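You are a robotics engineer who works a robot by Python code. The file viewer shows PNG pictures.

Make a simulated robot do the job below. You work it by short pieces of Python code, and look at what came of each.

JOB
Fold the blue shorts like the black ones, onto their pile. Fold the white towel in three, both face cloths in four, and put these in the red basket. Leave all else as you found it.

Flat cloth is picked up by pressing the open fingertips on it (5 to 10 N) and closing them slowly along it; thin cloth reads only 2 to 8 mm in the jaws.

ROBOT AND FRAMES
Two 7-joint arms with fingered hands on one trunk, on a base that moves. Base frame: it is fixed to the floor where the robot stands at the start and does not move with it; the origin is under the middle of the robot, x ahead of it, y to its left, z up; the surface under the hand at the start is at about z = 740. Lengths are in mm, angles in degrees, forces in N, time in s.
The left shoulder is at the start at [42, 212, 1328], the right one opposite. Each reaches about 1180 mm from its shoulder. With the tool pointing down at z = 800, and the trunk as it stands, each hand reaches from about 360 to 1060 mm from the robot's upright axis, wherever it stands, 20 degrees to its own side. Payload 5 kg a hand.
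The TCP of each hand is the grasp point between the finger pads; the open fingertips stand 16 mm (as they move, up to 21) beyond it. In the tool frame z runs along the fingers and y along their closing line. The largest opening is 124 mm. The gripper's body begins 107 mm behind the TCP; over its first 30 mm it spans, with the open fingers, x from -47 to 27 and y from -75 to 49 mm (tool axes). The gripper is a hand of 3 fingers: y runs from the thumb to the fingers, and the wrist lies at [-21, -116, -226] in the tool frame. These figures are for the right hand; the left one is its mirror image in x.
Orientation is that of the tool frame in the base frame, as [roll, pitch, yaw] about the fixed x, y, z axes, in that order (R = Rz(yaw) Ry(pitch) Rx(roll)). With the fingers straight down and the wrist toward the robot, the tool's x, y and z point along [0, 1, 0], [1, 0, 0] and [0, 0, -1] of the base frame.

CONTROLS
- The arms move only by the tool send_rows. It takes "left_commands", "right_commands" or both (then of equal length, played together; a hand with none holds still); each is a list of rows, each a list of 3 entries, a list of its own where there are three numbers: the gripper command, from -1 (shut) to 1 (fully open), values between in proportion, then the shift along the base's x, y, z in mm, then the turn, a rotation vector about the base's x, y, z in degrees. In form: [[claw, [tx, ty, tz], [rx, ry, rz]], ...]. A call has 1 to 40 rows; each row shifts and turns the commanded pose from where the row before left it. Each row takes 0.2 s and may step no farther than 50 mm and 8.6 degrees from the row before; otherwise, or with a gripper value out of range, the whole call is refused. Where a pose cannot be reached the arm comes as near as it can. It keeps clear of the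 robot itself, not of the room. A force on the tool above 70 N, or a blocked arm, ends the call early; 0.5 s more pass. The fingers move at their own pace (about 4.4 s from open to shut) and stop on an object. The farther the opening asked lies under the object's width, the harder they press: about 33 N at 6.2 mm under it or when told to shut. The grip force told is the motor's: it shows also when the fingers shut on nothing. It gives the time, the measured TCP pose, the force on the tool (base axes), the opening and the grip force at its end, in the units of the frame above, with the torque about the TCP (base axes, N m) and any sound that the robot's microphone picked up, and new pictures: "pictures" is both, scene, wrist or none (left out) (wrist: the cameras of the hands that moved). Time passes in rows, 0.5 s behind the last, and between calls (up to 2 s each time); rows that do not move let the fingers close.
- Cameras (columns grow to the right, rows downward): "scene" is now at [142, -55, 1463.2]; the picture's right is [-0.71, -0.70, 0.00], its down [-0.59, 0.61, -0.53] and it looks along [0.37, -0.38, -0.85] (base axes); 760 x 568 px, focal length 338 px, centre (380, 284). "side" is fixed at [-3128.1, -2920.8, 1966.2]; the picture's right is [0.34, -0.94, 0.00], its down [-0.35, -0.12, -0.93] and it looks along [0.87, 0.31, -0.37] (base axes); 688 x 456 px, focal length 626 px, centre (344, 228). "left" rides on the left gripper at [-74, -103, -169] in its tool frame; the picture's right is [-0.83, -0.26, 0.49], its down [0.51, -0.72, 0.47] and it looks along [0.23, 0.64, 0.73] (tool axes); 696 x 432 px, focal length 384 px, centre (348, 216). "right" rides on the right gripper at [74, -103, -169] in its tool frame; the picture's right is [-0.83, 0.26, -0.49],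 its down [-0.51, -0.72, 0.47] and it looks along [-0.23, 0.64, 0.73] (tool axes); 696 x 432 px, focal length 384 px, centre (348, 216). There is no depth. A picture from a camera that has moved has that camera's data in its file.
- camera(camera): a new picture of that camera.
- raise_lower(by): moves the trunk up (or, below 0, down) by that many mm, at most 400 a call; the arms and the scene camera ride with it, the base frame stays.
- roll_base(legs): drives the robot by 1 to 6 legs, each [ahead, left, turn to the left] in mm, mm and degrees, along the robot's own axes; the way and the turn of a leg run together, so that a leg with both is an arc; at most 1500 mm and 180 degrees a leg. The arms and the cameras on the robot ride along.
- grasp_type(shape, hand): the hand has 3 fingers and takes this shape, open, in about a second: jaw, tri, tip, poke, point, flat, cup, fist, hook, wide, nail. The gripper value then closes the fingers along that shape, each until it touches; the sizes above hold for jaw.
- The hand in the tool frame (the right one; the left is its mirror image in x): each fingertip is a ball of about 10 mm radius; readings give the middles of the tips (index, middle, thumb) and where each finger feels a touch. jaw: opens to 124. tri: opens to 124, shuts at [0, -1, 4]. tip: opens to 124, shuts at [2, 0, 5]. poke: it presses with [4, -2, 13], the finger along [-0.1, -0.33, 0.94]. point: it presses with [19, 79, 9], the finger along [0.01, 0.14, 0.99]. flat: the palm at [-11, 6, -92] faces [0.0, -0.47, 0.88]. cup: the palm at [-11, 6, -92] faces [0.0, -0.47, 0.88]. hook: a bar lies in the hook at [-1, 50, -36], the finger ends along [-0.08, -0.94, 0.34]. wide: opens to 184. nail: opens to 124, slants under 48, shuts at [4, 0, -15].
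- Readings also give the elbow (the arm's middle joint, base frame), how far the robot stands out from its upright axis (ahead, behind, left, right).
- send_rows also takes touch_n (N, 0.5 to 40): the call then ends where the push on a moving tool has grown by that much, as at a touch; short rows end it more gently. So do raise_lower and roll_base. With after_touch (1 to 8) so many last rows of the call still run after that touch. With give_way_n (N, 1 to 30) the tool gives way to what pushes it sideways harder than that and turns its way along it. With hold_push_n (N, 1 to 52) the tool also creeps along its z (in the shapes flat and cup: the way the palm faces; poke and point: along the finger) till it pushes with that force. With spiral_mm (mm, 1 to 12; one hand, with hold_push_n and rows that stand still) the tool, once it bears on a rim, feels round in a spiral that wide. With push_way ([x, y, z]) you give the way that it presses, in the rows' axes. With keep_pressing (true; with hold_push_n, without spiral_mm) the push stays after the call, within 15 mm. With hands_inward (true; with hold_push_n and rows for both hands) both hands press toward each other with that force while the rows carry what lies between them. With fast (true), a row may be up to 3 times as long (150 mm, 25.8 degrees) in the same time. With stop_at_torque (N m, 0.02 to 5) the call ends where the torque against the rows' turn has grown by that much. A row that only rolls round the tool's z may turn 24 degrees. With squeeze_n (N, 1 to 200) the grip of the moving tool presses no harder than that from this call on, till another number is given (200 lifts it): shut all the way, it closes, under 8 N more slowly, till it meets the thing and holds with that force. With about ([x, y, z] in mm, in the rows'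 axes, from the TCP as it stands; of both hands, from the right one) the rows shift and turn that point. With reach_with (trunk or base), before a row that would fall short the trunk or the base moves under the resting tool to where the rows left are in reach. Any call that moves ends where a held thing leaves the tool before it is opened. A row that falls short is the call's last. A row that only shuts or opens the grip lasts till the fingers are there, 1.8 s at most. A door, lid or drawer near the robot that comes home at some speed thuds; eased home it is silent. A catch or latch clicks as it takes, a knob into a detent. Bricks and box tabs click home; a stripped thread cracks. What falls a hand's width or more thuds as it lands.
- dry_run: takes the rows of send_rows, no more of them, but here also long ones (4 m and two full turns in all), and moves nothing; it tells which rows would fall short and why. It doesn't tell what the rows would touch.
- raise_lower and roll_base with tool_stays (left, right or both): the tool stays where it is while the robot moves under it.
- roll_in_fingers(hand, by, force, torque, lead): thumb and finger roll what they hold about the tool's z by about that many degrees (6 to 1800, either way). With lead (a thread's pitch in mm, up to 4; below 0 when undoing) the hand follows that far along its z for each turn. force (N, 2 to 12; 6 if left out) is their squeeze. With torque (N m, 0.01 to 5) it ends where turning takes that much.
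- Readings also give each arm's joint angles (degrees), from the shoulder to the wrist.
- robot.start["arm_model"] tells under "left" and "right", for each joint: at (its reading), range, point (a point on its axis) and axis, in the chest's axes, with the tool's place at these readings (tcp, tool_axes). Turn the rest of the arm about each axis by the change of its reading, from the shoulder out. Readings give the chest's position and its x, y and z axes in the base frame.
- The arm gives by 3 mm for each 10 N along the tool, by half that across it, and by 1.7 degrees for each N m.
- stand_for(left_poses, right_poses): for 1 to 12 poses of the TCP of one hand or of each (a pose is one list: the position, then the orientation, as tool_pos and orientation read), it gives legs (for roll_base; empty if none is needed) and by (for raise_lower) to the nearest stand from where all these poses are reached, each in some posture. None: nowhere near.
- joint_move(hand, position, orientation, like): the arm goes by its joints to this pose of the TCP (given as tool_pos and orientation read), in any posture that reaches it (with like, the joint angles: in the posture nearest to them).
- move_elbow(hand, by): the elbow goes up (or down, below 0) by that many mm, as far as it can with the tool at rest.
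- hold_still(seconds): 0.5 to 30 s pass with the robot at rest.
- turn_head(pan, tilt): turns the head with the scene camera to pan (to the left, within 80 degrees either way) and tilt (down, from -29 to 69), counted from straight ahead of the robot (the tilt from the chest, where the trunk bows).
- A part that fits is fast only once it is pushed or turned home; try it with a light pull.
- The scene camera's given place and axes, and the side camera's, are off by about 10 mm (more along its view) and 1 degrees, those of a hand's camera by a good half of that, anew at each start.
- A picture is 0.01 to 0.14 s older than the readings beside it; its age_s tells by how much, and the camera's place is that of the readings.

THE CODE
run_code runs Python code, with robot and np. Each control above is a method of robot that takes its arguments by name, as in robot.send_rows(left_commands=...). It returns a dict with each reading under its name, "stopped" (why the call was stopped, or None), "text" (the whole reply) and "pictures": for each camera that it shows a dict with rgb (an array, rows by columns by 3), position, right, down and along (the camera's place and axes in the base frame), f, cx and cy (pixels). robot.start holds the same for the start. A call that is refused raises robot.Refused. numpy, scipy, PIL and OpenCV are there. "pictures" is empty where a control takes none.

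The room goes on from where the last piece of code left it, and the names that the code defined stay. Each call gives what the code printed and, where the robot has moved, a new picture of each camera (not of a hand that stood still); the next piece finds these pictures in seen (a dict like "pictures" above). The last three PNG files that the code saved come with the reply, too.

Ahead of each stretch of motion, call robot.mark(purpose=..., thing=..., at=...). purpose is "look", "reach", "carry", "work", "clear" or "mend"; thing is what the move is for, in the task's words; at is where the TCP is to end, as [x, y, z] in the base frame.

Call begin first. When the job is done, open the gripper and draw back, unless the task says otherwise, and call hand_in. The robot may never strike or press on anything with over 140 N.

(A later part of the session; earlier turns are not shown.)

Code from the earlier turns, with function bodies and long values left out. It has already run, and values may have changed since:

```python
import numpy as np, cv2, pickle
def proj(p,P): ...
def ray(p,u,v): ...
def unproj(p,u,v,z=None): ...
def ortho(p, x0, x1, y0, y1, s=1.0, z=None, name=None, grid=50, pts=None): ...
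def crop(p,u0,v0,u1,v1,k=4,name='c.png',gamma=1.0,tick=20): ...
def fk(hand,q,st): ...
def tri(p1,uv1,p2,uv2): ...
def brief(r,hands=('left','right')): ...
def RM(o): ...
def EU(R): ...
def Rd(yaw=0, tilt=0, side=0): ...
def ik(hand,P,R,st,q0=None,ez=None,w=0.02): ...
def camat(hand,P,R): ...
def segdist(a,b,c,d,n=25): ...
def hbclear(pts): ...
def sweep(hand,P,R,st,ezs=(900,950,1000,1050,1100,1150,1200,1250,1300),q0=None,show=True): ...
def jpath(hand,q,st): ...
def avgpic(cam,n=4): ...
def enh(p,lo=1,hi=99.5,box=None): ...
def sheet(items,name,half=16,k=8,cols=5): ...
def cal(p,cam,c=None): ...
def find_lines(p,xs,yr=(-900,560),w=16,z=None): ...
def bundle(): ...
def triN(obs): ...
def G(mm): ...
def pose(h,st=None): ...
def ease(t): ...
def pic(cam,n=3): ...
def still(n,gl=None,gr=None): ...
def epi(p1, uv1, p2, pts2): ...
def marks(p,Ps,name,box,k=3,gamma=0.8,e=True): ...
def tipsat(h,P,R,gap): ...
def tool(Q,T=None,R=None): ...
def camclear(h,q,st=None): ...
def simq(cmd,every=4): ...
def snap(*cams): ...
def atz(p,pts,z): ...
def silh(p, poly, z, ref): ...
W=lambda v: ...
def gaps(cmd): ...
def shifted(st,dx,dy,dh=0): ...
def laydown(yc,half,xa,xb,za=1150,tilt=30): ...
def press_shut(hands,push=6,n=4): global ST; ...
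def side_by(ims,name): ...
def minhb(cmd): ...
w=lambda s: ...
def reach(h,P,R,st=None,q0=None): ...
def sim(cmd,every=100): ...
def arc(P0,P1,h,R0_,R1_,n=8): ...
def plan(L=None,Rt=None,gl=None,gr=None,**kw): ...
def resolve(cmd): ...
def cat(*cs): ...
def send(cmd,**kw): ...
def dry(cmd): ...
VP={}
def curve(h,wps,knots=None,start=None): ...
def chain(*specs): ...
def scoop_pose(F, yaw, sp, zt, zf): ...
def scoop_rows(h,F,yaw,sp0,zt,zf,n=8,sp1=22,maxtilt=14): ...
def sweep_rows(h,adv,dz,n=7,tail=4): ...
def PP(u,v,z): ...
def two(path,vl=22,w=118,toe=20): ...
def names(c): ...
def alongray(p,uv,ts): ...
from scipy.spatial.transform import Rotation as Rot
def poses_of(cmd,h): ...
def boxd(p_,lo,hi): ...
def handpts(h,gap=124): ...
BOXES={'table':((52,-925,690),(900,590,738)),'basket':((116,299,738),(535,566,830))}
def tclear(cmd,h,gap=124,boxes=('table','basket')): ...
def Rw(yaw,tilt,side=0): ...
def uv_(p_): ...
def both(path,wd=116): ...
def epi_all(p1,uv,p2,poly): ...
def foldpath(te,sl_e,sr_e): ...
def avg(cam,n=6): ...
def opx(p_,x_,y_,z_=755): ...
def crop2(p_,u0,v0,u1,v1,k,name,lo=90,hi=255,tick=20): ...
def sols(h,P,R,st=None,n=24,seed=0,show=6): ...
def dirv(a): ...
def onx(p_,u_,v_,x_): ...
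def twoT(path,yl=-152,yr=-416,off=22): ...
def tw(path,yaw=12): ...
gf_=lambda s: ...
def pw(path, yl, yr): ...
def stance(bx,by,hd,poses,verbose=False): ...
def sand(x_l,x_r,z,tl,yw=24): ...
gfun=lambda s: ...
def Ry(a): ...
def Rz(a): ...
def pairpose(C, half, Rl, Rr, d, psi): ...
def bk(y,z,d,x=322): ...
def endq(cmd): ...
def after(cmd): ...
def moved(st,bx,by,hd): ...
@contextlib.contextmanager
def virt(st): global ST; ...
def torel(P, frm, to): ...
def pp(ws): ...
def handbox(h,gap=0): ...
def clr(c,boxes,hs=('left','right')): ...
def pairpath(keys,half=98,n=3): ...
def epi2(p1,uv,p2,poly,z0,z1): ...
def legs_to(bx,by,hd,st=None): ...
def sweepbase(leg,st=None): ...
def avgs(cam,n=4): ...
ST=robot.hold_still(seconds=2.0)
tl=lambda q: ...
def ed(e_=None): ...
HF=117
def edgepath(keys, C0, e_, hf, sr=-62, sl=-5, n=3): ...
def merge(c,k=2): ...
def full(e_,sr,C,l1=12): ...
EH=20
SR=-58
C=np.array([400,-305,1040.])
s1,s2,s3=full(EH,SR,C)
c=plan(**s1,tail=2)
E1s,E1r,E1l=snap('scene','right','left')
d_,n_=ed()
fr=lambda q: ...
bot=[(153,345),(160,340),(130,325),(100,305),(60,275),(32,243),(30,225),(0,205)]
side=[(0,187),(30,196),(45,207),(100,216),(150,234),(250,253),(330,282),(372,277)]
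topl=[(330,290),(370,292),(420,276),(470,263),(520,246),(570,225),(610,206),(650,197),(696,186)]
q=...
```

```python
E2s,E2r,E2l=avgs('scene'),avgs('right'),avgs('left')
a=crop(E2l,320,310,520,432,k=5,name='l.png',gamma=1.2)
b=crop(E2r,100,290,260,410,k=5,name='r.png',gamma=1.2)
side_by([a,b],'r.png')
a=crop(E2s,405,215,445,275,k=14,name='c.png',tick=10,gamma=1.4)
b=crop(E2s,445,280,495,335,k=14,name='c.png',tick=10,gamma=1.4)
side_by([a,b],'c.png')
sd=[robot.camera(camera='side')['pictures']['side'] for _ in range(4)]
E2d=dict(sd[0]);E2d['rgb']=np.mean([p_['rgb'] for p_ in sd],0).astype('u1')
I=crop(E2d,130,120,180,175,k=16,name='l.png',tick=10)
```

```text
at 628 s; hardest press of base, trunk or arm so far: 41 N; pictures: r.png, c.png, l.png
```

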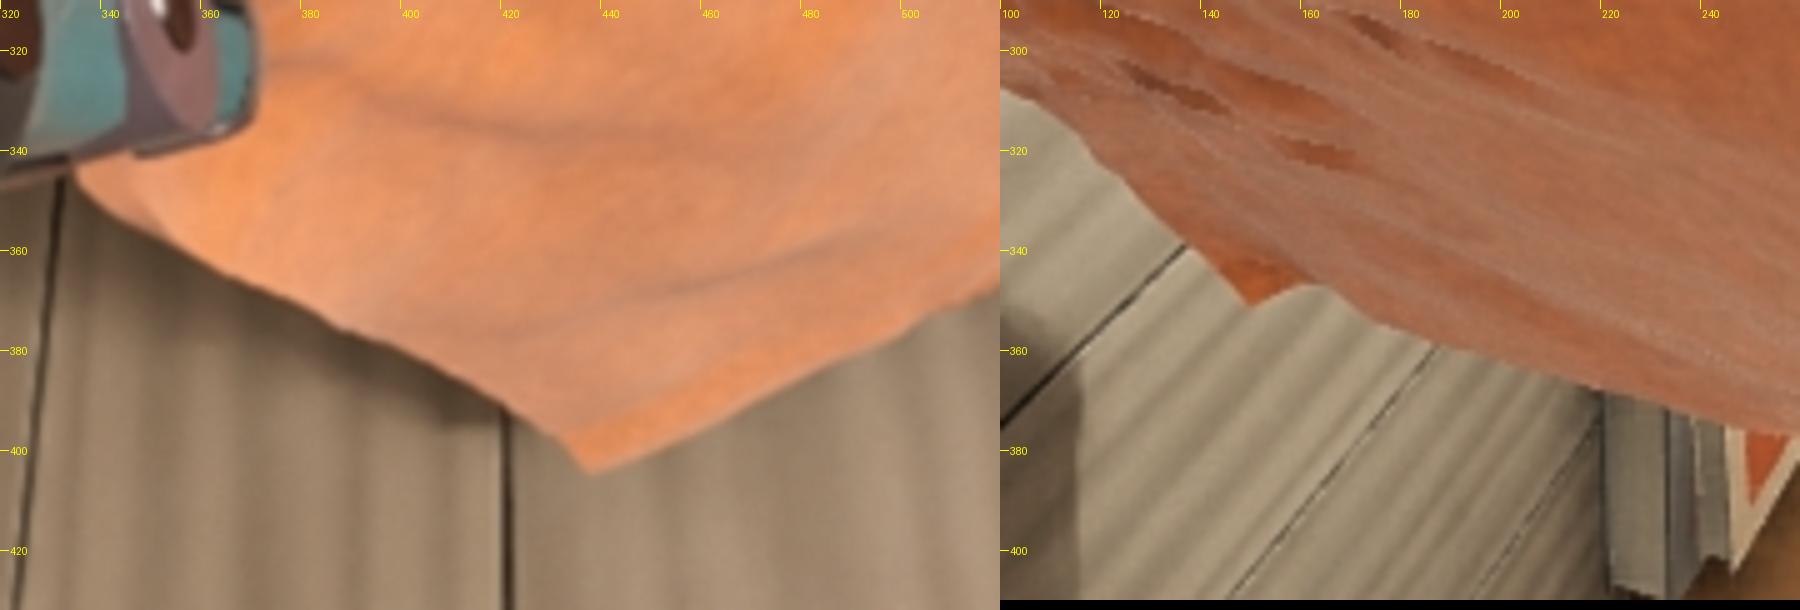

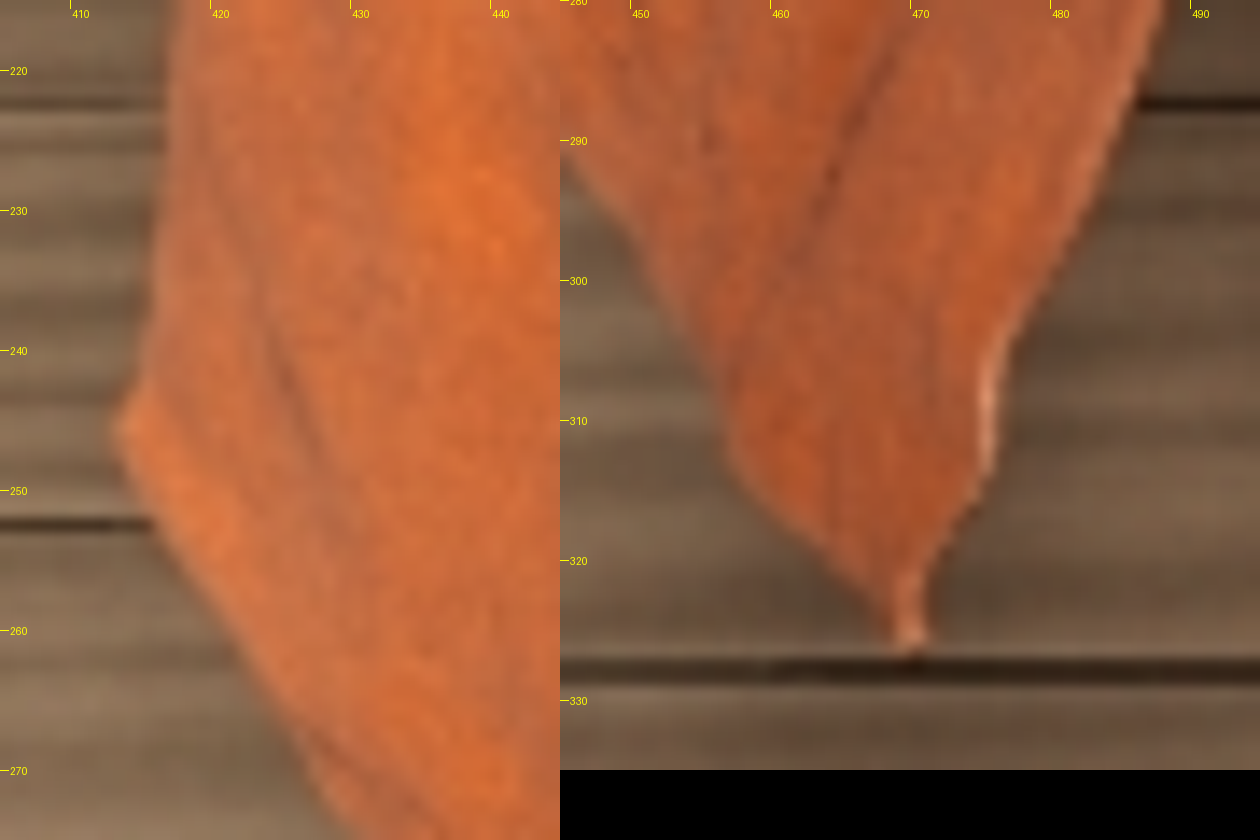

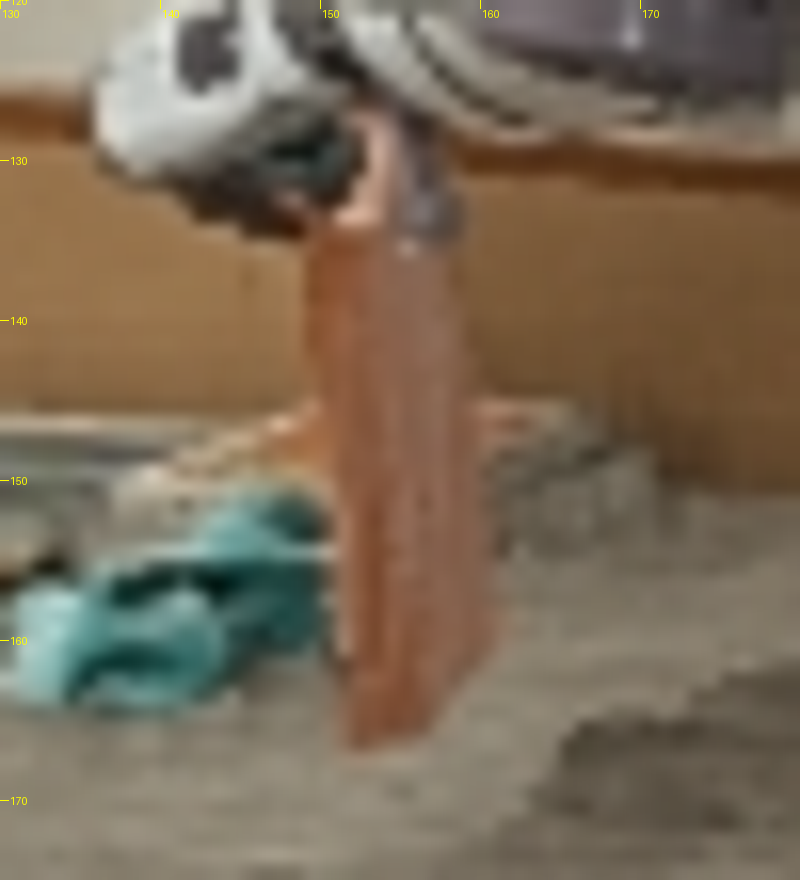

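```python
def edgerows(keys,C0,e_,hf,sr,sl=-5):
    d0,n0=ed(e_);PR={h:(VP.get(h) or pose(h)) for h in ('left','right')};out={'left_commands':[],'right_commands':[]}
    for k in keys:
        s,z,ln,a,de=list(k)+[0]*(5-len(k));d,nn=ed(e_+de);Cc=np.r_[C0[:2],z]-s*n0+a*d0
        for h,(P,R) in (('left',(Cc+hf*d,Rw(-90+e_+de,-ln,sl))),('right',(Cc-hf*d,Rw(90+e_+de,ln,sr)))):
            out[h+'_commands'].append([None,(P-PR[h][0]).round(3).tolist(),Rot.from_matrix(R@PR[h][1].T).as_rotvec(degrees=True).round(4).tolist()]);PR[h]=(P,R)
    return out
HF=116
keys=[(-6,1028,0),(-20,1006,1),(-25,990,2),(-3,976,4),(31,952,7),(65,922,8),(95,892,6),(117,870,3),(127,860,0)]
c=edgerows(keys,C,EH,HF,SR)
ok=sim(c,3) and dry(c)
if ok:
    robot.mark(purpose='work',thing='orange face cloth',at=(np.r_[C[:2],860]-127*ed()[1]+HF*ed()[0]).round().tolist())
    send(c)
    E3s,E3r,E3l=avgs('scene'),snap('right')[0],snap('left')[0]
    crop(E3s,380,180,560,370,k=5,name='c.png',tick=10)
    ortho(E3s,200,620,-560,-160,2.2,z=743,name='o.png')
```

```text
left 2 [ 500. -242.  990.] [ 94.  24. -82.  78.  93. -58. -19.] elb [ 215.  211. 1225.]
   right 2 [ 282. -321.  990.] [  62.   76.  -71.  130.   97.  -14. -101.] elb [-120. -827. 1231.]
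   left 5 [ 531. -326.  922.] [ 93.   8. -85.  59.  91. -59. -22.] elb [ 237.   85. 1208.]
   right 5 [ 313. -406.  922.] [  33.   74.  -44.  115.  142.  -26. -150.] elb [-163. -822. 1182.]
   left 8 [ 552. -385.  860.] [ 87.   1. -82.  46.  93. -51. -33.] elb [ 223.   25. 1162.]
   right 8 [ 334. -464.  860.] [  32.   72.  -44.  107.  138.  -29. -156.] elb [-162. -817. 1167.]
  rows 9 {'err': np.float64(0.1), 'hb': 182, 'arms': 173, 'cam': 58, 'low': 202}
9 rows: every row is in reach
t 630.4 stopped: None | base [-271.0, -161.4, -0.2] chest [-246.5, -157.5, 1332.5]
  left pos [552.9, -384.5, 860.3] ori [-179.6, 5.0, 19.5] F [-1.9, -1.1, -0.1] gap 0.0 gf 33.0 elb [224.0, 22.1, 1164.0] q [87.3, 0.7, -82.1, 45.7, 94.1, -51.1, -33.6]
  right pos [334.6, -464.5, 859.3] ori [180.0, 58.4, -159.8] F [2.1, 1.2, 0.2] gap 0.0 gf 33.1 elb [-178.0, -808.0, 1137.8] q [24.5, 68.5, -33.2, 106.9, 130.5, -32.0, -151.2]
  > left joints allow a turn about the tool's z of: [20.0, -120.0]
  > right joints allow a turn about the tool's z of: [170.0, -200.0]
  > hardest press of base, trunk or arm so far: 41 N
  > stops so far: 1
at 631 s; hardest press of base, trunk or arm so far: 41 N; pictures: scene, right, left, side, c.png, o.png
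```

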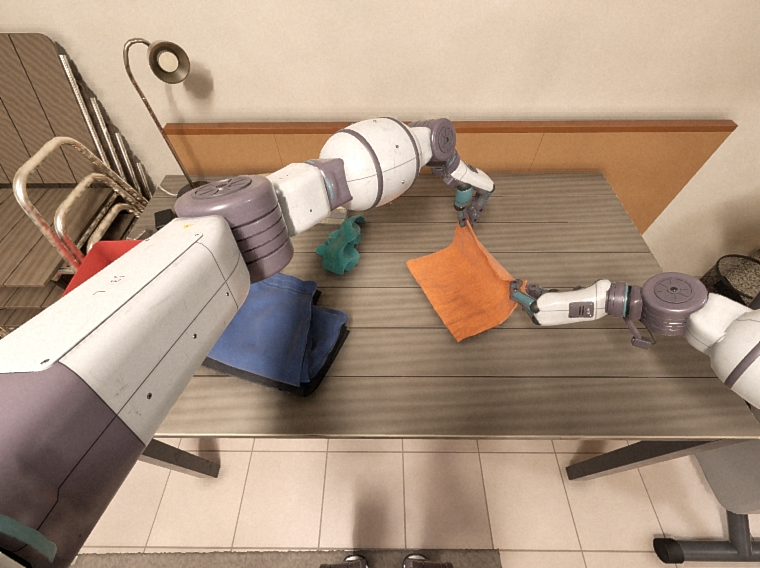

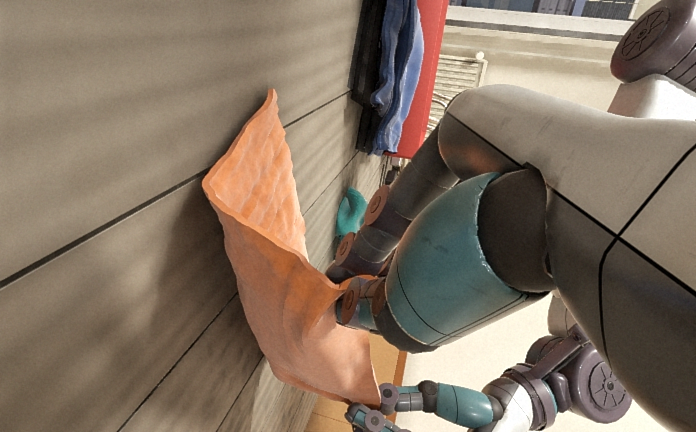

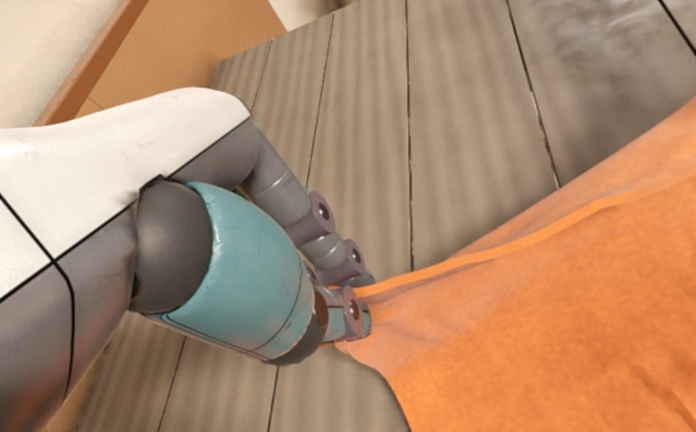

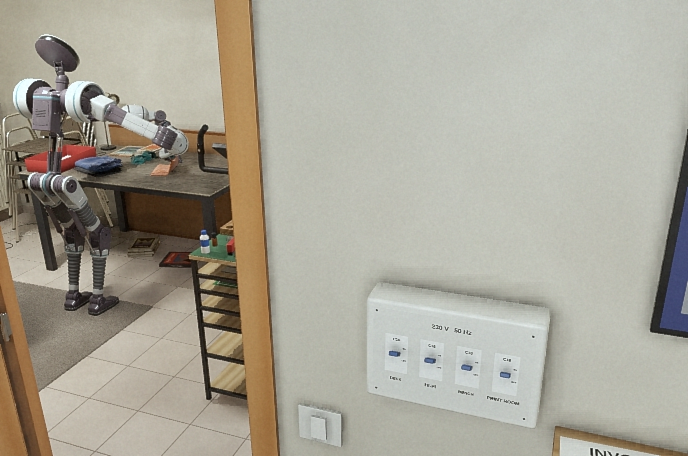

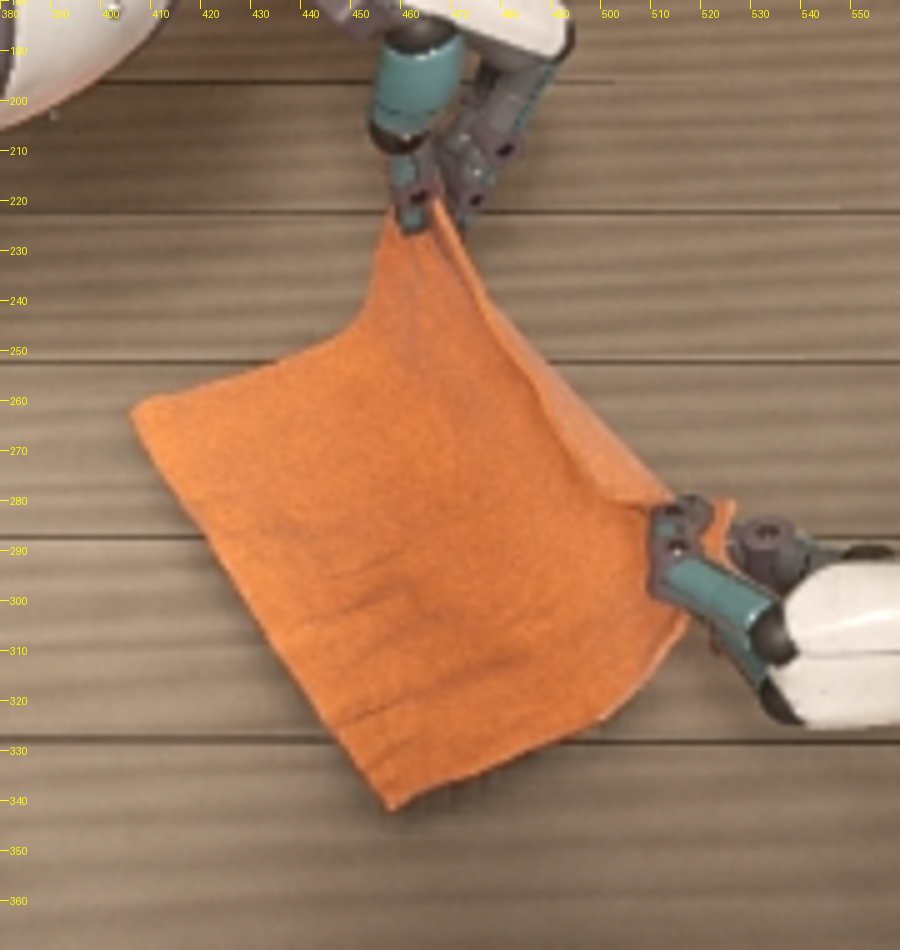

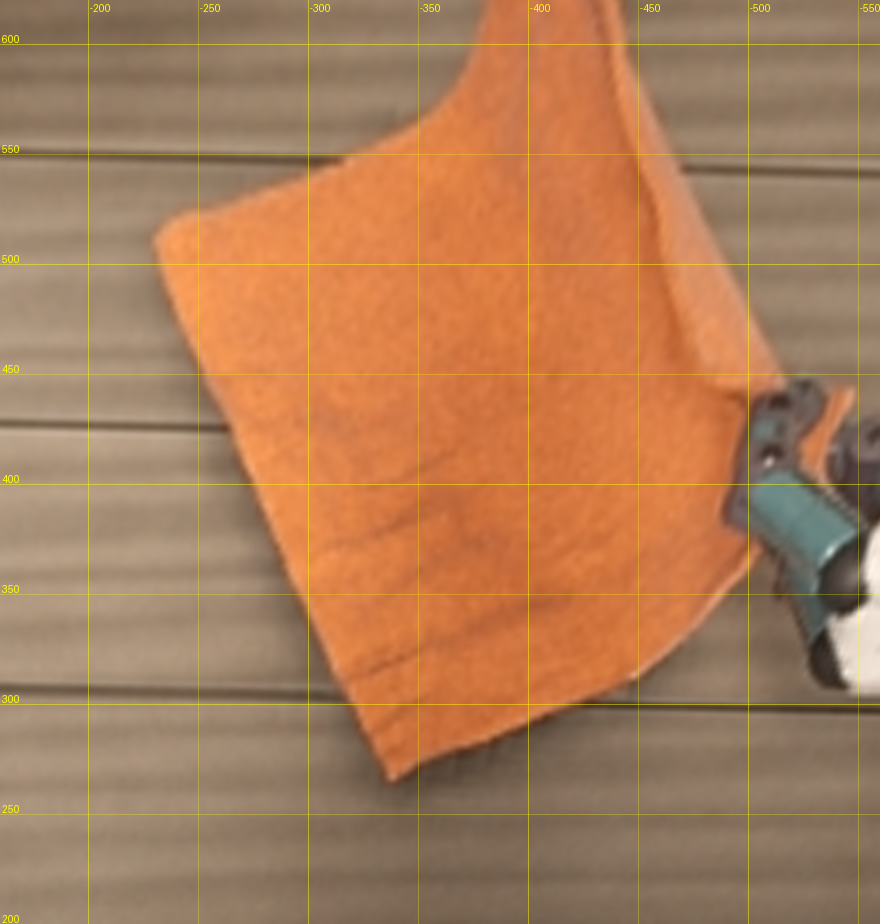

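```python
keys=[(121,856,-3,0,.2),(105,845,-9,0,.7),(82,828,-16,-.5,1.4),(56,807,-23,-1,2.1),(32,789,-29,-1.5,2.7),(13,779,-33,-2,3.1),(3,776,-35,-2,3.3),(0,776,-35,-2,3.3)]
c=edgerows(keys,C,EH,HF,SR)
ok=sim(c,4) and dry(c)
try: print(clr(c,BOXES))
except Exception as e: print('clr',e)
if ok:
    robot.mark(purpose='work',thing='orange face cloth',at=(np.r_[C[:2],776]+HF*ed()[0]).round().tolist())
    send(c)
    E4s,E4r,E4l=avgs('scene'),snap('right')[0],snap('left')[0]
    crop(E4s,370,210,540,370,k=6,name='c.png',tick=10)
```

```text
left 3 [ 526. -314.  807.] [ 70.  16. -69.  63. 102. -35. -53.] elb [ 154.  156. 1052.]
   right 3 [ 311. -402.  807.] [  28.   64.  -43.  117.   67.  -26. -111.] elb [-164. -789. 1103.]
   left 7 [ 505. -260.  776.] [ 57.  20. -54.  66. 114. -36. -76.] elb [ 84. 186. 985.]
   right 7 [ 292. -352.  776.] [  22.   54.  -40.  120.   38.  -38. -100.] elb [-182. -741. 1027.]
  rows 8 {'err': 0, 'hb': 203, 'arms': 173, 'cam': 57, 'low': 96}
8 rows: every row is in reach
  left [102, 91, 73, 51, 33, 22, 18, 18] (18, 'pile', (21, -116, -226))
  right [97, 85, 67, 45, 27, 15, 10, 10] (10, 'towel', (27, 49, -107))
None
t 632.8 stopped: None | base [-271.0, -161.4, -0.2] chest [-247.0, -157.5, 1333.4]
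  left pos [504.7, -259.6, 775.2] ori [144.8, 4.1, 20.6] F [-1.0, -0.7, -0.4] gap 0.0 gf 33.1 elb [82.8, 184.9, 986.0] q [57.1, 19.5, -54.1, 65.3, 114.5, -36.3, -76.5]
  right pos [291.5, -351.0, 776.5] ori [-127.4, 43.9, -114.6] F [1.8, 0.7, -0.1] gap 0.0 gf 32.9 elb [-157.9, -756.1, 1052.1] q [27.5, 56.9, -47.9, 120.1, 34.2, -35.3, -92.6]
  > left joints allow a turn about the tool's z of: [120.0, -20.0]
  > right joints allow a turn about the tool's z of: [210.0, -160.0]
  > hardest press of base, trunk or arm so far: 41 N
  > stops so far: 1
at 633 s; hardest press of base, trunk or arm so far: 41 N; pictures: scene, right, left, side, c.png
```

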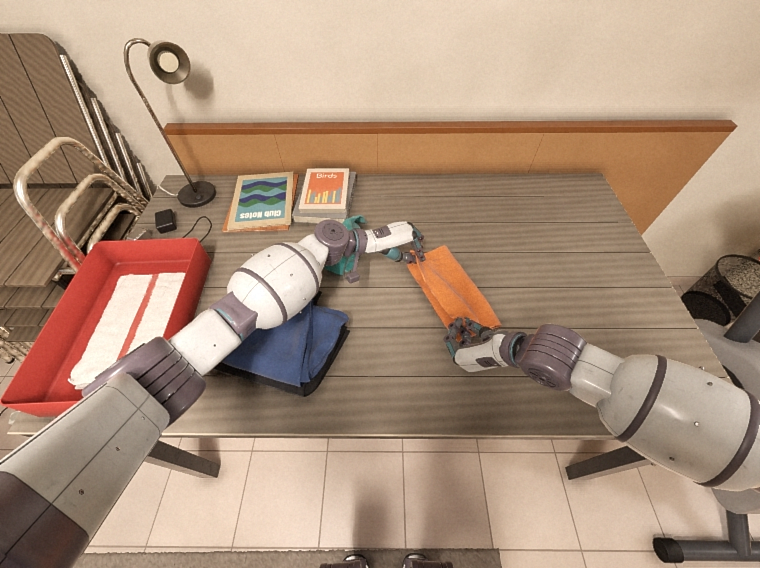

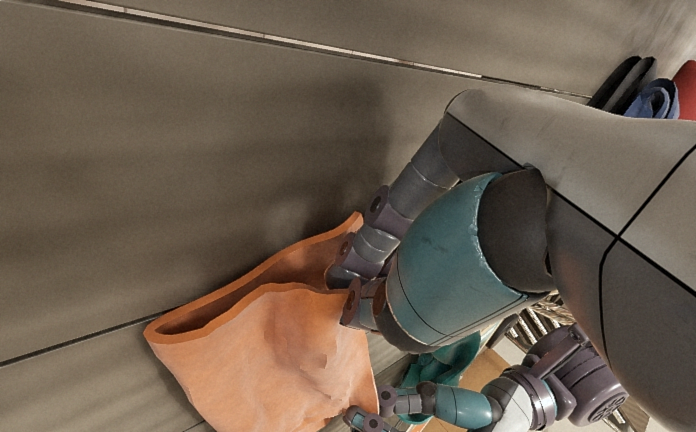

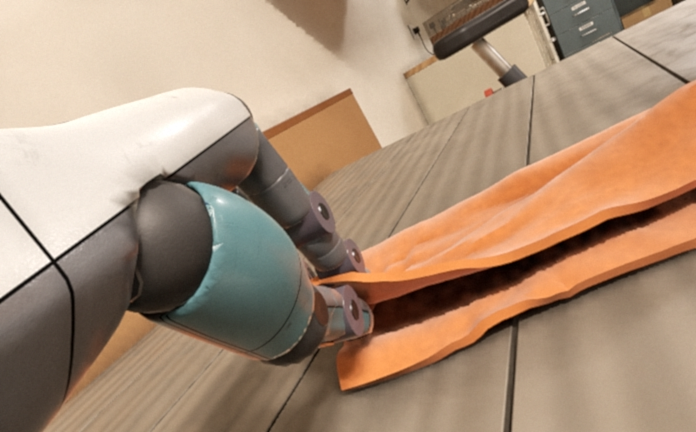

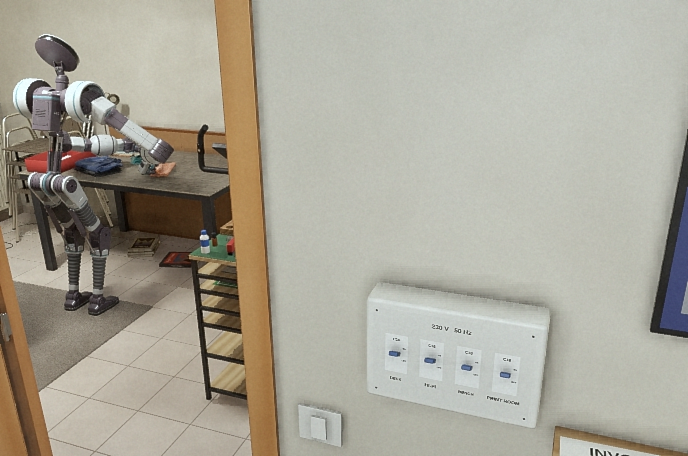

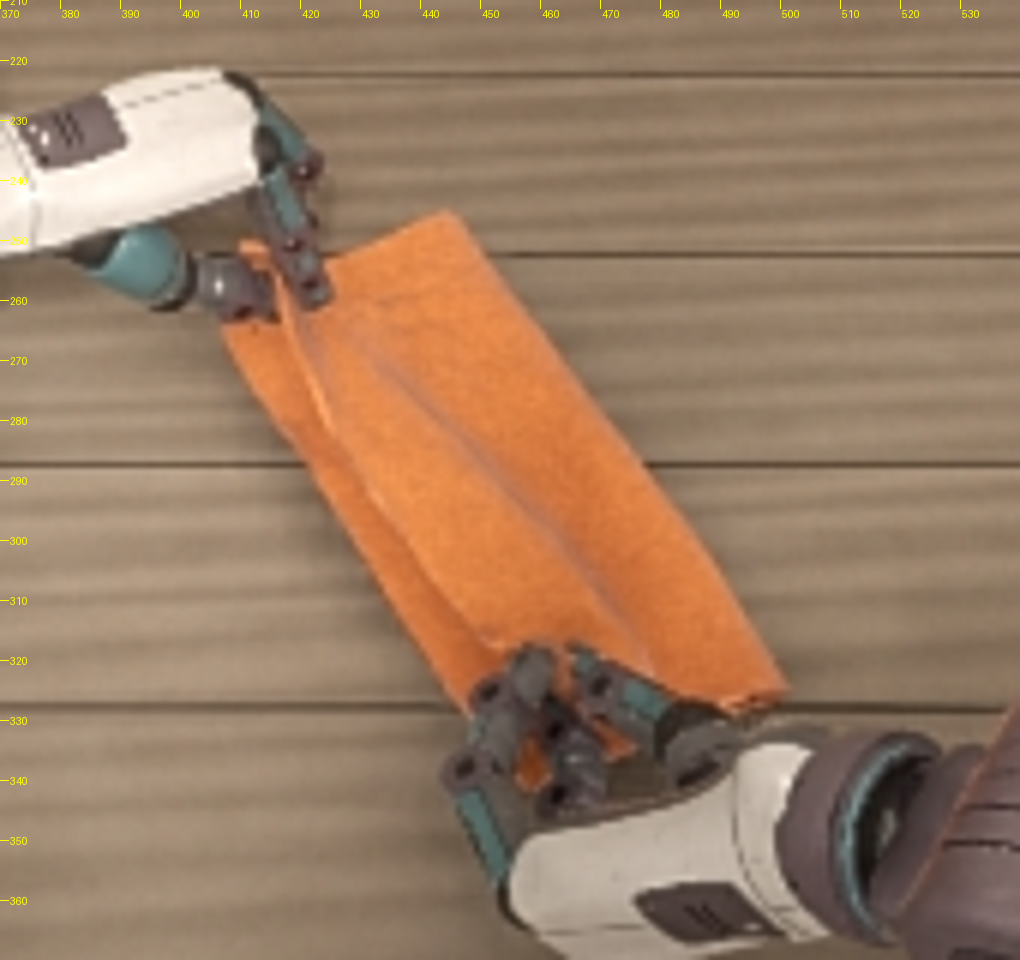

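```python
topl=[(315,284),(370,287),(430,279),(490,266),(540,246),(600,217),(650,200),(696,185)]
for uv in [(418,262),(421,273),(425,283),(433,295),(442,307),(451,316)]:
    q,e=epi2(E4s,uv,E4l,topl,745,830);print('top',uv,e,fr(q))
for uv in [(406.5,264),(420,287),(435,311),(447,329),(457.5,341.5)]: print('hem',fr(unproj(E4s,*uv,744)))
for uv in [(445,245),(470,279),(501,324)]: print('fold',fr(unproj(E4s,*uv,752)))
for uv,z in [((410,250.5),790),((476,334),797)]: print('tip',fr(unproj(E4s,*uv,z)))
```

```text
top (418, 262) 0.1 [ 95.  15. 778.]
top (421, 273) 0.1 [ 63.  21. 770.]
top (425, 283) 0.2 [ 33.  23. 766.]
top (433, 295) 0.3 [ -8.  20. 764.]
top (442, 307) 0.1 [-44.  12. 757.]
top (451, 316) 15.0 [-70.  -2. 745.]
hem [125.  34. 744.]
hem [ 39.  32. 744.]
hem [-42.  28. 744.]
hem [-98.  24. 744.]
hem [-137.   16.  744.]
fold [143. -94. 752.]
fold [  10. -100.  752.]
fold [-136. -101.  752.]
tip [130.  24. 790.]
tip [-155.   -9.  797.]
at 633 s; hardest press of base, trunk or arm so far: 41 N; pictures: none, as the robot has not moved
```

```python
Pl,Rl=pose('left');Pr,Rr=pose('right');d_,n_=ed(23.3)
dd=5*n_+[0,0,2]
rel={'left_commands':[[-1,dd.tolist(),[0,0,0]],[G(20),[0,0,0],[0,0,0]]],'right_commands':[[-1,dd.tolist(),[0,0,0]],[G(20),[0,0,0],[0,0,0]]]}
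Cm=np.r_[C[:2],0]-35*ed()[1]+2*ed()[0]
print(Cm)
Pl2=Pl+dd;Pr2=Pr+dd
mv=dict(L=[(Pl2-22*Rl[:,2]+6*d_,Rl),(Pl2-55*Rl[:,2]+10*d_+[0,0,5],Rl),([465,-255,865],Rw(-42,22,-3)),([425,-300,865],Rw(-5,8,0)),(Cm+[0,0,830],Rw(22,0,0))],
        Rt=[(Pr2-22*Rr[:,2],Rr),(Pr2-55*Rr[:,2]+[0,0,6],Rr),([240,-455,880],Rw(92,-15,-35)),([320,-570,905],Rw(58,0,2)),([430,-590,880],Rw(32,0,40))],
        gl=lambda s:G(20) if s<.2 else G(84),gr=lambda s:G(20) if s<.2 else G(40),knots=[0,.1,.22,.48,.75,1],v=40,w=8.2)
c=chain(rel,mv)
ok=sim(c,4);print(dry(c))
pl=poses_of(c,'left');pr=poses_of(c,'right')
for a,b in list(zip(pl,pr))[:12]: print(a[0].round(),b[0].round())
```

```text
[ 413.85009026 -337.20520144    0.        ]
   left 3 [ 503. -254.  779.] [ 57.  20. -54.  66. 115. -36. -76.] elb [ 81. 192. 986.]
   right 3 [ 288. -347.  779.] [ 27.  57. -48. 121.  33. -36. -92.] elb [-159. -755. 1051.]
   left 7 [ 505. -243.  792.] [ 57.  22. -54.  68. 114. -37. -74.] elb [ 82. 204. 992.]
   right 7 [ 273. -347.  786.] [ 25.  58. -47. 123.  32. -36. -91.] elb [-169. -761. 1057.]
   left 11 [ 504. -220.  828.] [ 59.  26. -55.  74. 113. -36. -69.] elb [  82.  237. 1009.]
   right 11 [ 240. -350.  810.] [ 21.  61. -44. 129.  29. -38. -86.] elb [-188. -775. 1074.]
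   left 15 [ 483. -238.  857.] [ 59.  30. -60.  90.  60. -28.  -8.] elb [  75.  261. 1017.]
   right 15 [ 240. -406.  857.] [ 22.  67. -35. 132.  44. -45. -68.] elb [-186. -800. 1121.]
   left 19 [ 455. -264.  865.] [ 50.  20. -49. 100.  22. -51.  22.] elb [ 37. 191. 951.]
   right 19 [ 246. -483.  888.] [ 23.  75. -28. 127.  68. -46. -56.] elb [-186. -827. 1189.]
   left 23 [ 430. -291.  865.] [ 47.   9. -48. 101.  -1. -75.  40.] elb [ 27.  99. 923.]
   right 23 [ 299. -557.  904.] [ 31.  71. -25. 109.  91. -57. -49.] elb [-160. -818. 1171.]
   left 27 [ 418. -316.  857.] [ 47.  -1. -48.  95. -12. -90.  52.] elb [ 27.  22. 921.]
   right 27 [ 360. -582.  901.] [ 42.  61. -26.  88. 101. -69. -38.] elb [ -99. -780. 1117.]
   left 31 [ 414. -332.  838.] [ 46.  -6. -47.  89. -17. -96.  61.] elb [ 23. -24. 925.]
   right 31 [ 412. -589.  887.] [ 50.  53. -28.  70. 106. -76. -32.] elb [ -41. -740. 1088.]
   left 35 [ 414. -337.  830.] [ 47.  -8. -46.  86. -19. -97.  64.] elb [ 23. -38. 928.]
   right 35 [ 430. -590.  880.] [ 53.  50. -28.  63. 107. -78. -30.] elb [ -19. -724. 1082.]
  rows 36 {'err': 0, 'hb': 196, 'arms': 150, 'cam': 51, 'low': 97}
36 rows: every row is in reach
True
[ 503. -255.  777.] [ 290. -346.  778.]
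[ 503. -255.  777.] [ 290. -346.  778.]
[ 503. -255.  778.] [ 289. -346.  779.]
[ 503. -254.  779.] [ 288. -347.  779.]
[ 503. -252.  780.] [ 286. -347.  780.]
[ 504. -250.  783.] [ 283. -347.  781.]
[ 504. -247.  787.] [ 279. -347.  783.]
[ 505. -243.  792.] [ 273. -347.  786.]
[ 505. -238.  798.] [ 267. -348.  790.]
[ 505. -231.  808.] [ 256. -348.  795.]
[ 504. -223.  819.] [ 244. -349.  802.]
[ 504. -220.  828.] [ 240. -350.  810.]
at 633 s; hardest press of base, trunk or arm so far: 41 N; pictures: scene, side
```

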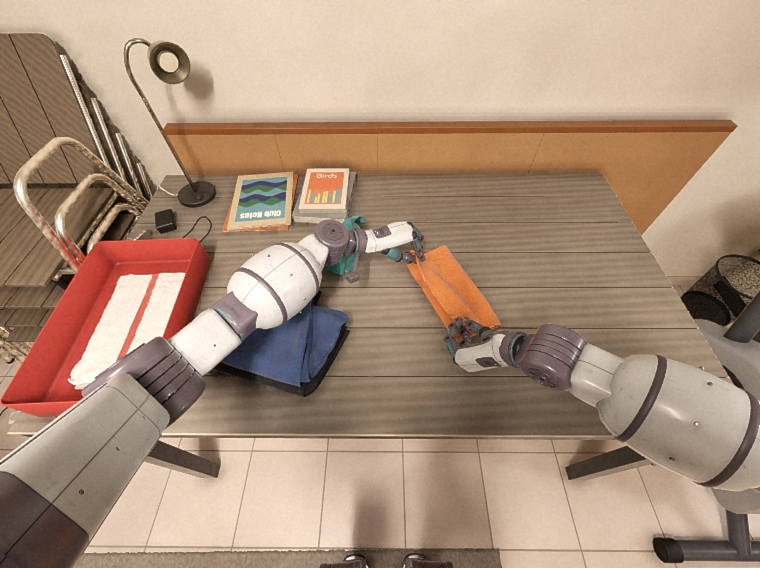

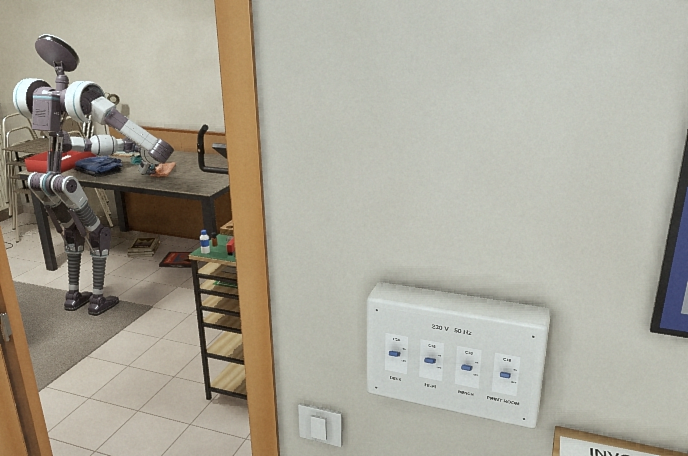

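```python
mv1=dict(L=[(Pl2-22*Rl[:,2]+6*d_,Rl),(Pl2-55*Rl[:,2]+10*d_+[0,0,5],Rl),([480,-215,875],Rw(-42,22,-3))],
        Rt=[(Pr2-22*Rr[:,2],Rr),(Pr2-55*Rr[:,2]+[0,0,6],Rr),([235,-465,880],Rw(92,-15,-35))],
        gl=lambda s:G(20) if s<.45 else G(50),gr=lambda s:G(20) if s<.45 else G(40),knots=[0,.22,.48,1],v=40,w=8.2)
c=chain(rel,mv1)
if sim(c):
    robot.mark(purpose='clear',thing='orange face cloth',at=[480,-215,875])
    send(c)
    E5s=avgs('scene');E5l=snap('left')[0];E5r=snap('right')[0]
    crop(E5s,370,210,540,370,k=6,name='c.png',tick=10)
    ortho(E5s,220,600,-520,-160,2.5,z=750,name='o.png')
```

```text
left 15 [ 480. -215.  875.] [ 55.  28. -52.  97.  40. -40.  10.] elb [ 54. 255. 995.]
   right 15 [ 235. -465.  880.] [ 21.  75. -30. 131.  58. -43. -59.] elb [-192. -826. 1186.]
  rows 16 {'err': 0, 'hb': 205, 'arms': 173, 'cam': 57, 'low': 97}
t 637.0 stopped: None | base [-271.0, -161.4, -0.2] chest [-247.3, -157.5, 1333.4]
  left pos [479.3, -215.5, 875.7] ori [157.8, 2.6, 47.0] F [0.4, 0.1, -0.4] gap 48.8 gf 0.0 elb [75.0, 278.0, 1029.9] q [60.5, 31.8, -61.0, 97.2, 37.8, -36.0, 19.3]
  right pos [233.8, -465.3, 880.8] ori [-161.6, 33.9, -167.8] F [0.2, 0.5, 0.1] gap 37.7 gf 0.0 elb [-194.0, -827.2, 1187.0] q [20.2, 74.8, -29.5, 131.0, 57.1, -43.1, -58.7]
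  > left joints allow a turn about the tool's z of: [20.0, -150.0]
  > right joints allow a turn about the tool's z of: [100.0, -190.0]
  > hardest press of base, trunk or arm so far: 41 N
  > stops so far: 1
at 637 s; hardest press of base, trunk or arm so far: 41 N; pictures: scene, right, left, side, c.png, o.png
```

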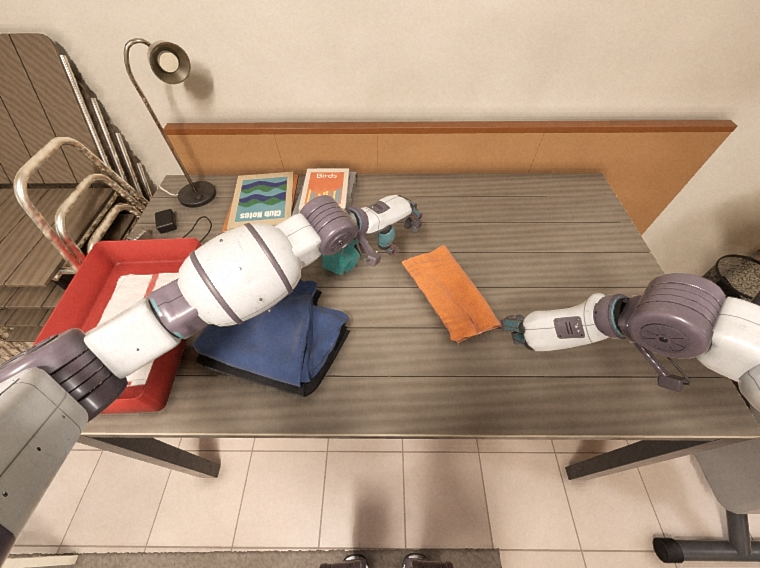

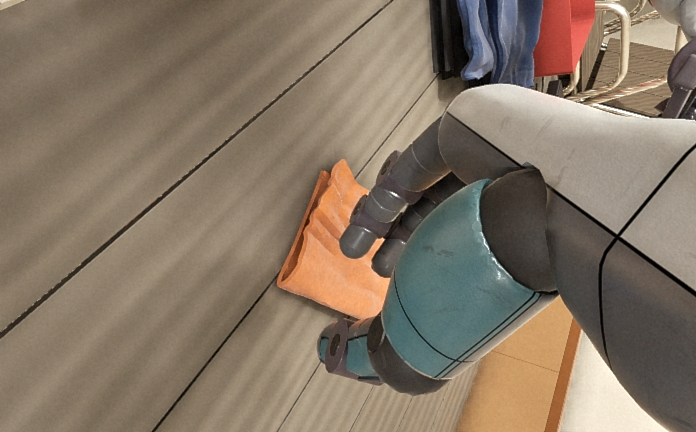

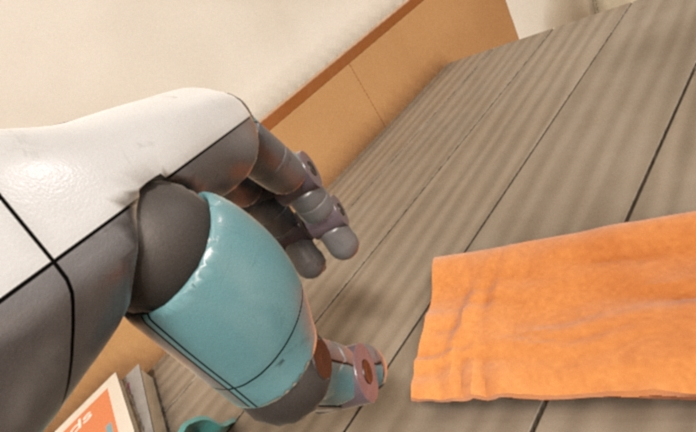

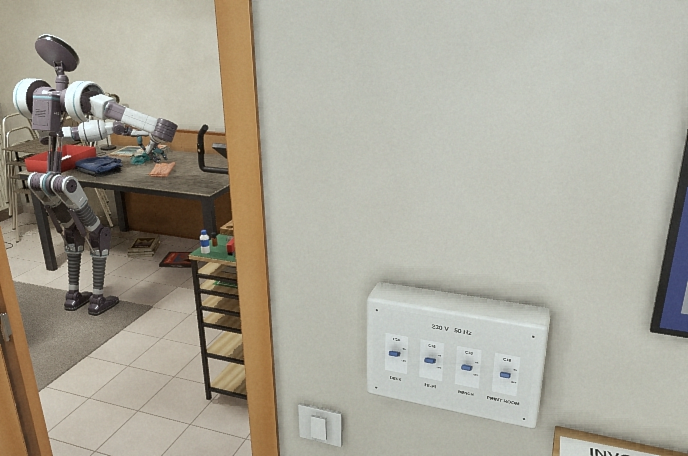

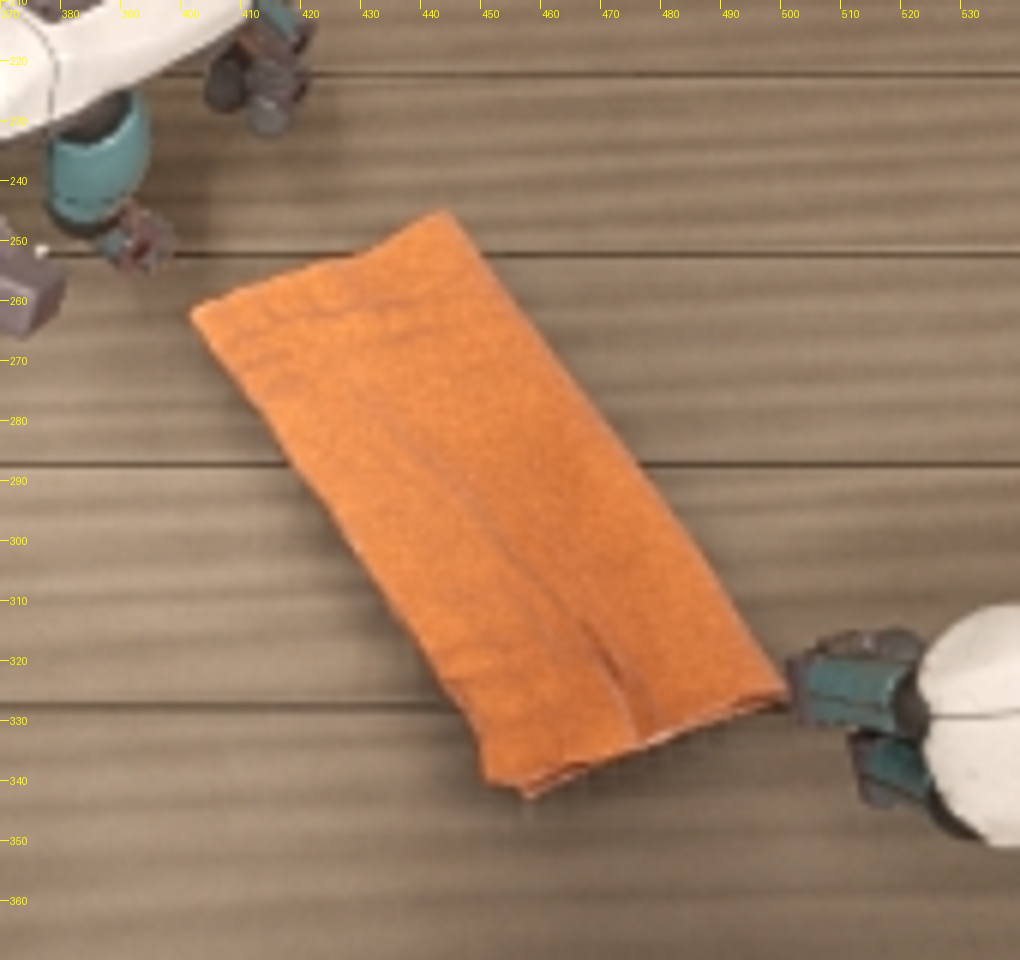

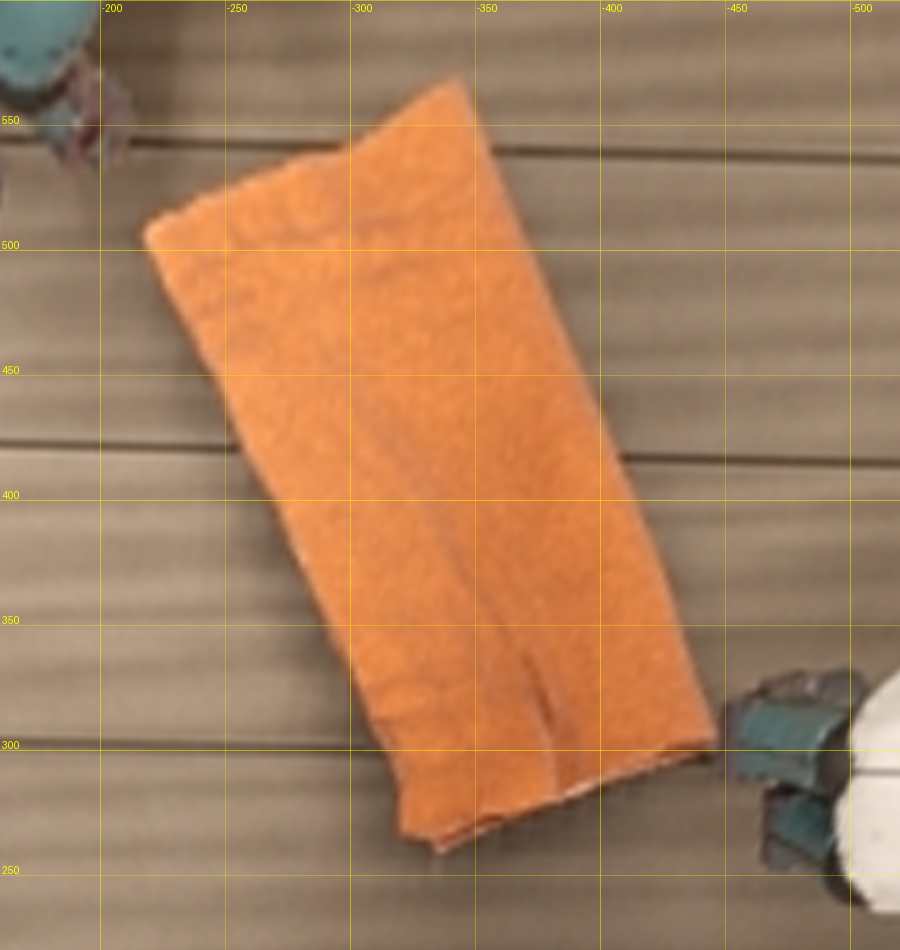

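```python
Cm=np.array([414,-337,0.])
mv=dict(L=[([440,-285,868],Rw(-5,8,0)),(Cm+[0,0,830],Rw(22.5,0,0)),(Cm+[0,0,778],Rw(22.5,0,0))],
        Rt=[([320,-570,905],Rw(58,0,2)),([410,-600,890],Rw(36,0,34)),([440,-600,885],Rw(30,0,42))],
        gl=G(84),gr=G(40),knots=[0,.42,.82,1],v=42,w=8.2)
c=plan(**mv)
ok=sim(c,5) and dry(c)
if ok:
    robot.mark(purpose='reach',thing='orange face cloth',at=[414,-337,762])
    send(c)
    E6s,E6r,E6l=snap('scene','right','left')
    print(ST['left_fingertips'])
    Pl,Rl=pose('left');tips=[Pl+Rl@np.array(t) for t in ST['left_fingertips']]
    print(np.round(tips))
    ortho(E5s,220,600,-520,-160,2.5,z=750,name='o.png',pts=tips)
```

```text
left 4 [ 465. -240.  875.] [ 56.  25. -56. 101.  21. -52.  34.] elb [ 67. 229. 991.]
   right 4 [ 261. -509.  894.] [ 24.  75. -27. 123.  75. -46. -56.] elb [-184. -829. 1197.]
   left 9 [ 438. -288.  867.] [ 55.  10. -56.  98.   1. -83.  54.] elb [ 76. 110. 960.]
   right 9 [ 324. -572.  905.] [ 36.  67. -25. 101.  95. -62. -43.] elb [-137. -805. 1149.]
   left 14 [ 416. -334.  841.] [ 53.  -1. -55.  89.  -8. -97.  69.] elb [ 67.  16. 950.]
   right 14 [ 394. -598.  893.] [ 48.  56. -28.  75. 104. -75. -35.] elb [ -59. -756. 1100.]
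   left 19 [ 414. -337.  786.] [ 51.  -3. -55.  82. -10. -95.  74.] elb [ 53.   0. 942.]
   right 19 [ 437. -600.  886.] [ 54.  49. -28.  61. 108. -79. -30.] elb [ -13. -722. 1085.]
   left 21 [ 414. -337.  778.] [ 51.  -3. -56.  81. -10. -94.  75.] elb [ 51.   0. 940.]
   right 21 [ 440. -600.  885.] [ 54.  49. -28.  59. 108. -79. -30.] elb [ -10. -720. 1084.]
  rows 22 {'err': 0, 'hb': 196, 'arms': 142, 'cam': 50, 'low': 142}
22 rows: every row is in reach
t 641.8 stopped: None | base [-271.0, -161.4, -0.2] chest [-247.0, -157.7, 1332.6]
  left pos [414.9, -337.2, 778.8] ori [-179.9, 0.1, 112.3] F [0.0, -0.2, -0.4] gap 82.9 gf 0.1 elb [62.9, 8.9, 947.1] q [52.7, -1.6, -58.0, 81.6, -7.6, -94.4, 76.7]
  right pos [440.2, -601.0, 884.7] ori [-179.7, -42.1, 119.8] F [-0.3, 0.5, 0.0] gap 37.7 gf 0.0 elb [-8.9, -719.2, 1081.9] q [54.4, 48.6, -27.4, 59.4, 107.5, -79.4, -29.3]
  > left joints allow a turn about the tool's z of: [210.0, -60.0]
  > right joints allow a turn about the tool's z of: [160.0, -40.0]
  > hardest press of base, trunk or arm so far: 41 N
  > stops so far: 1
[[-9.6, 50.8, 5.5], [14.7, 51.3, 5.3], [-0.1, -53.4, 4.4]]
[[ 466. -327.  773.]
 [ 457. -304.  773.]
 [ 366. -358.  774.]]
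at 642 s; hardest press of base, trunk or arm so far: 41 N; pictures: scene, right, left, side, o.png
```

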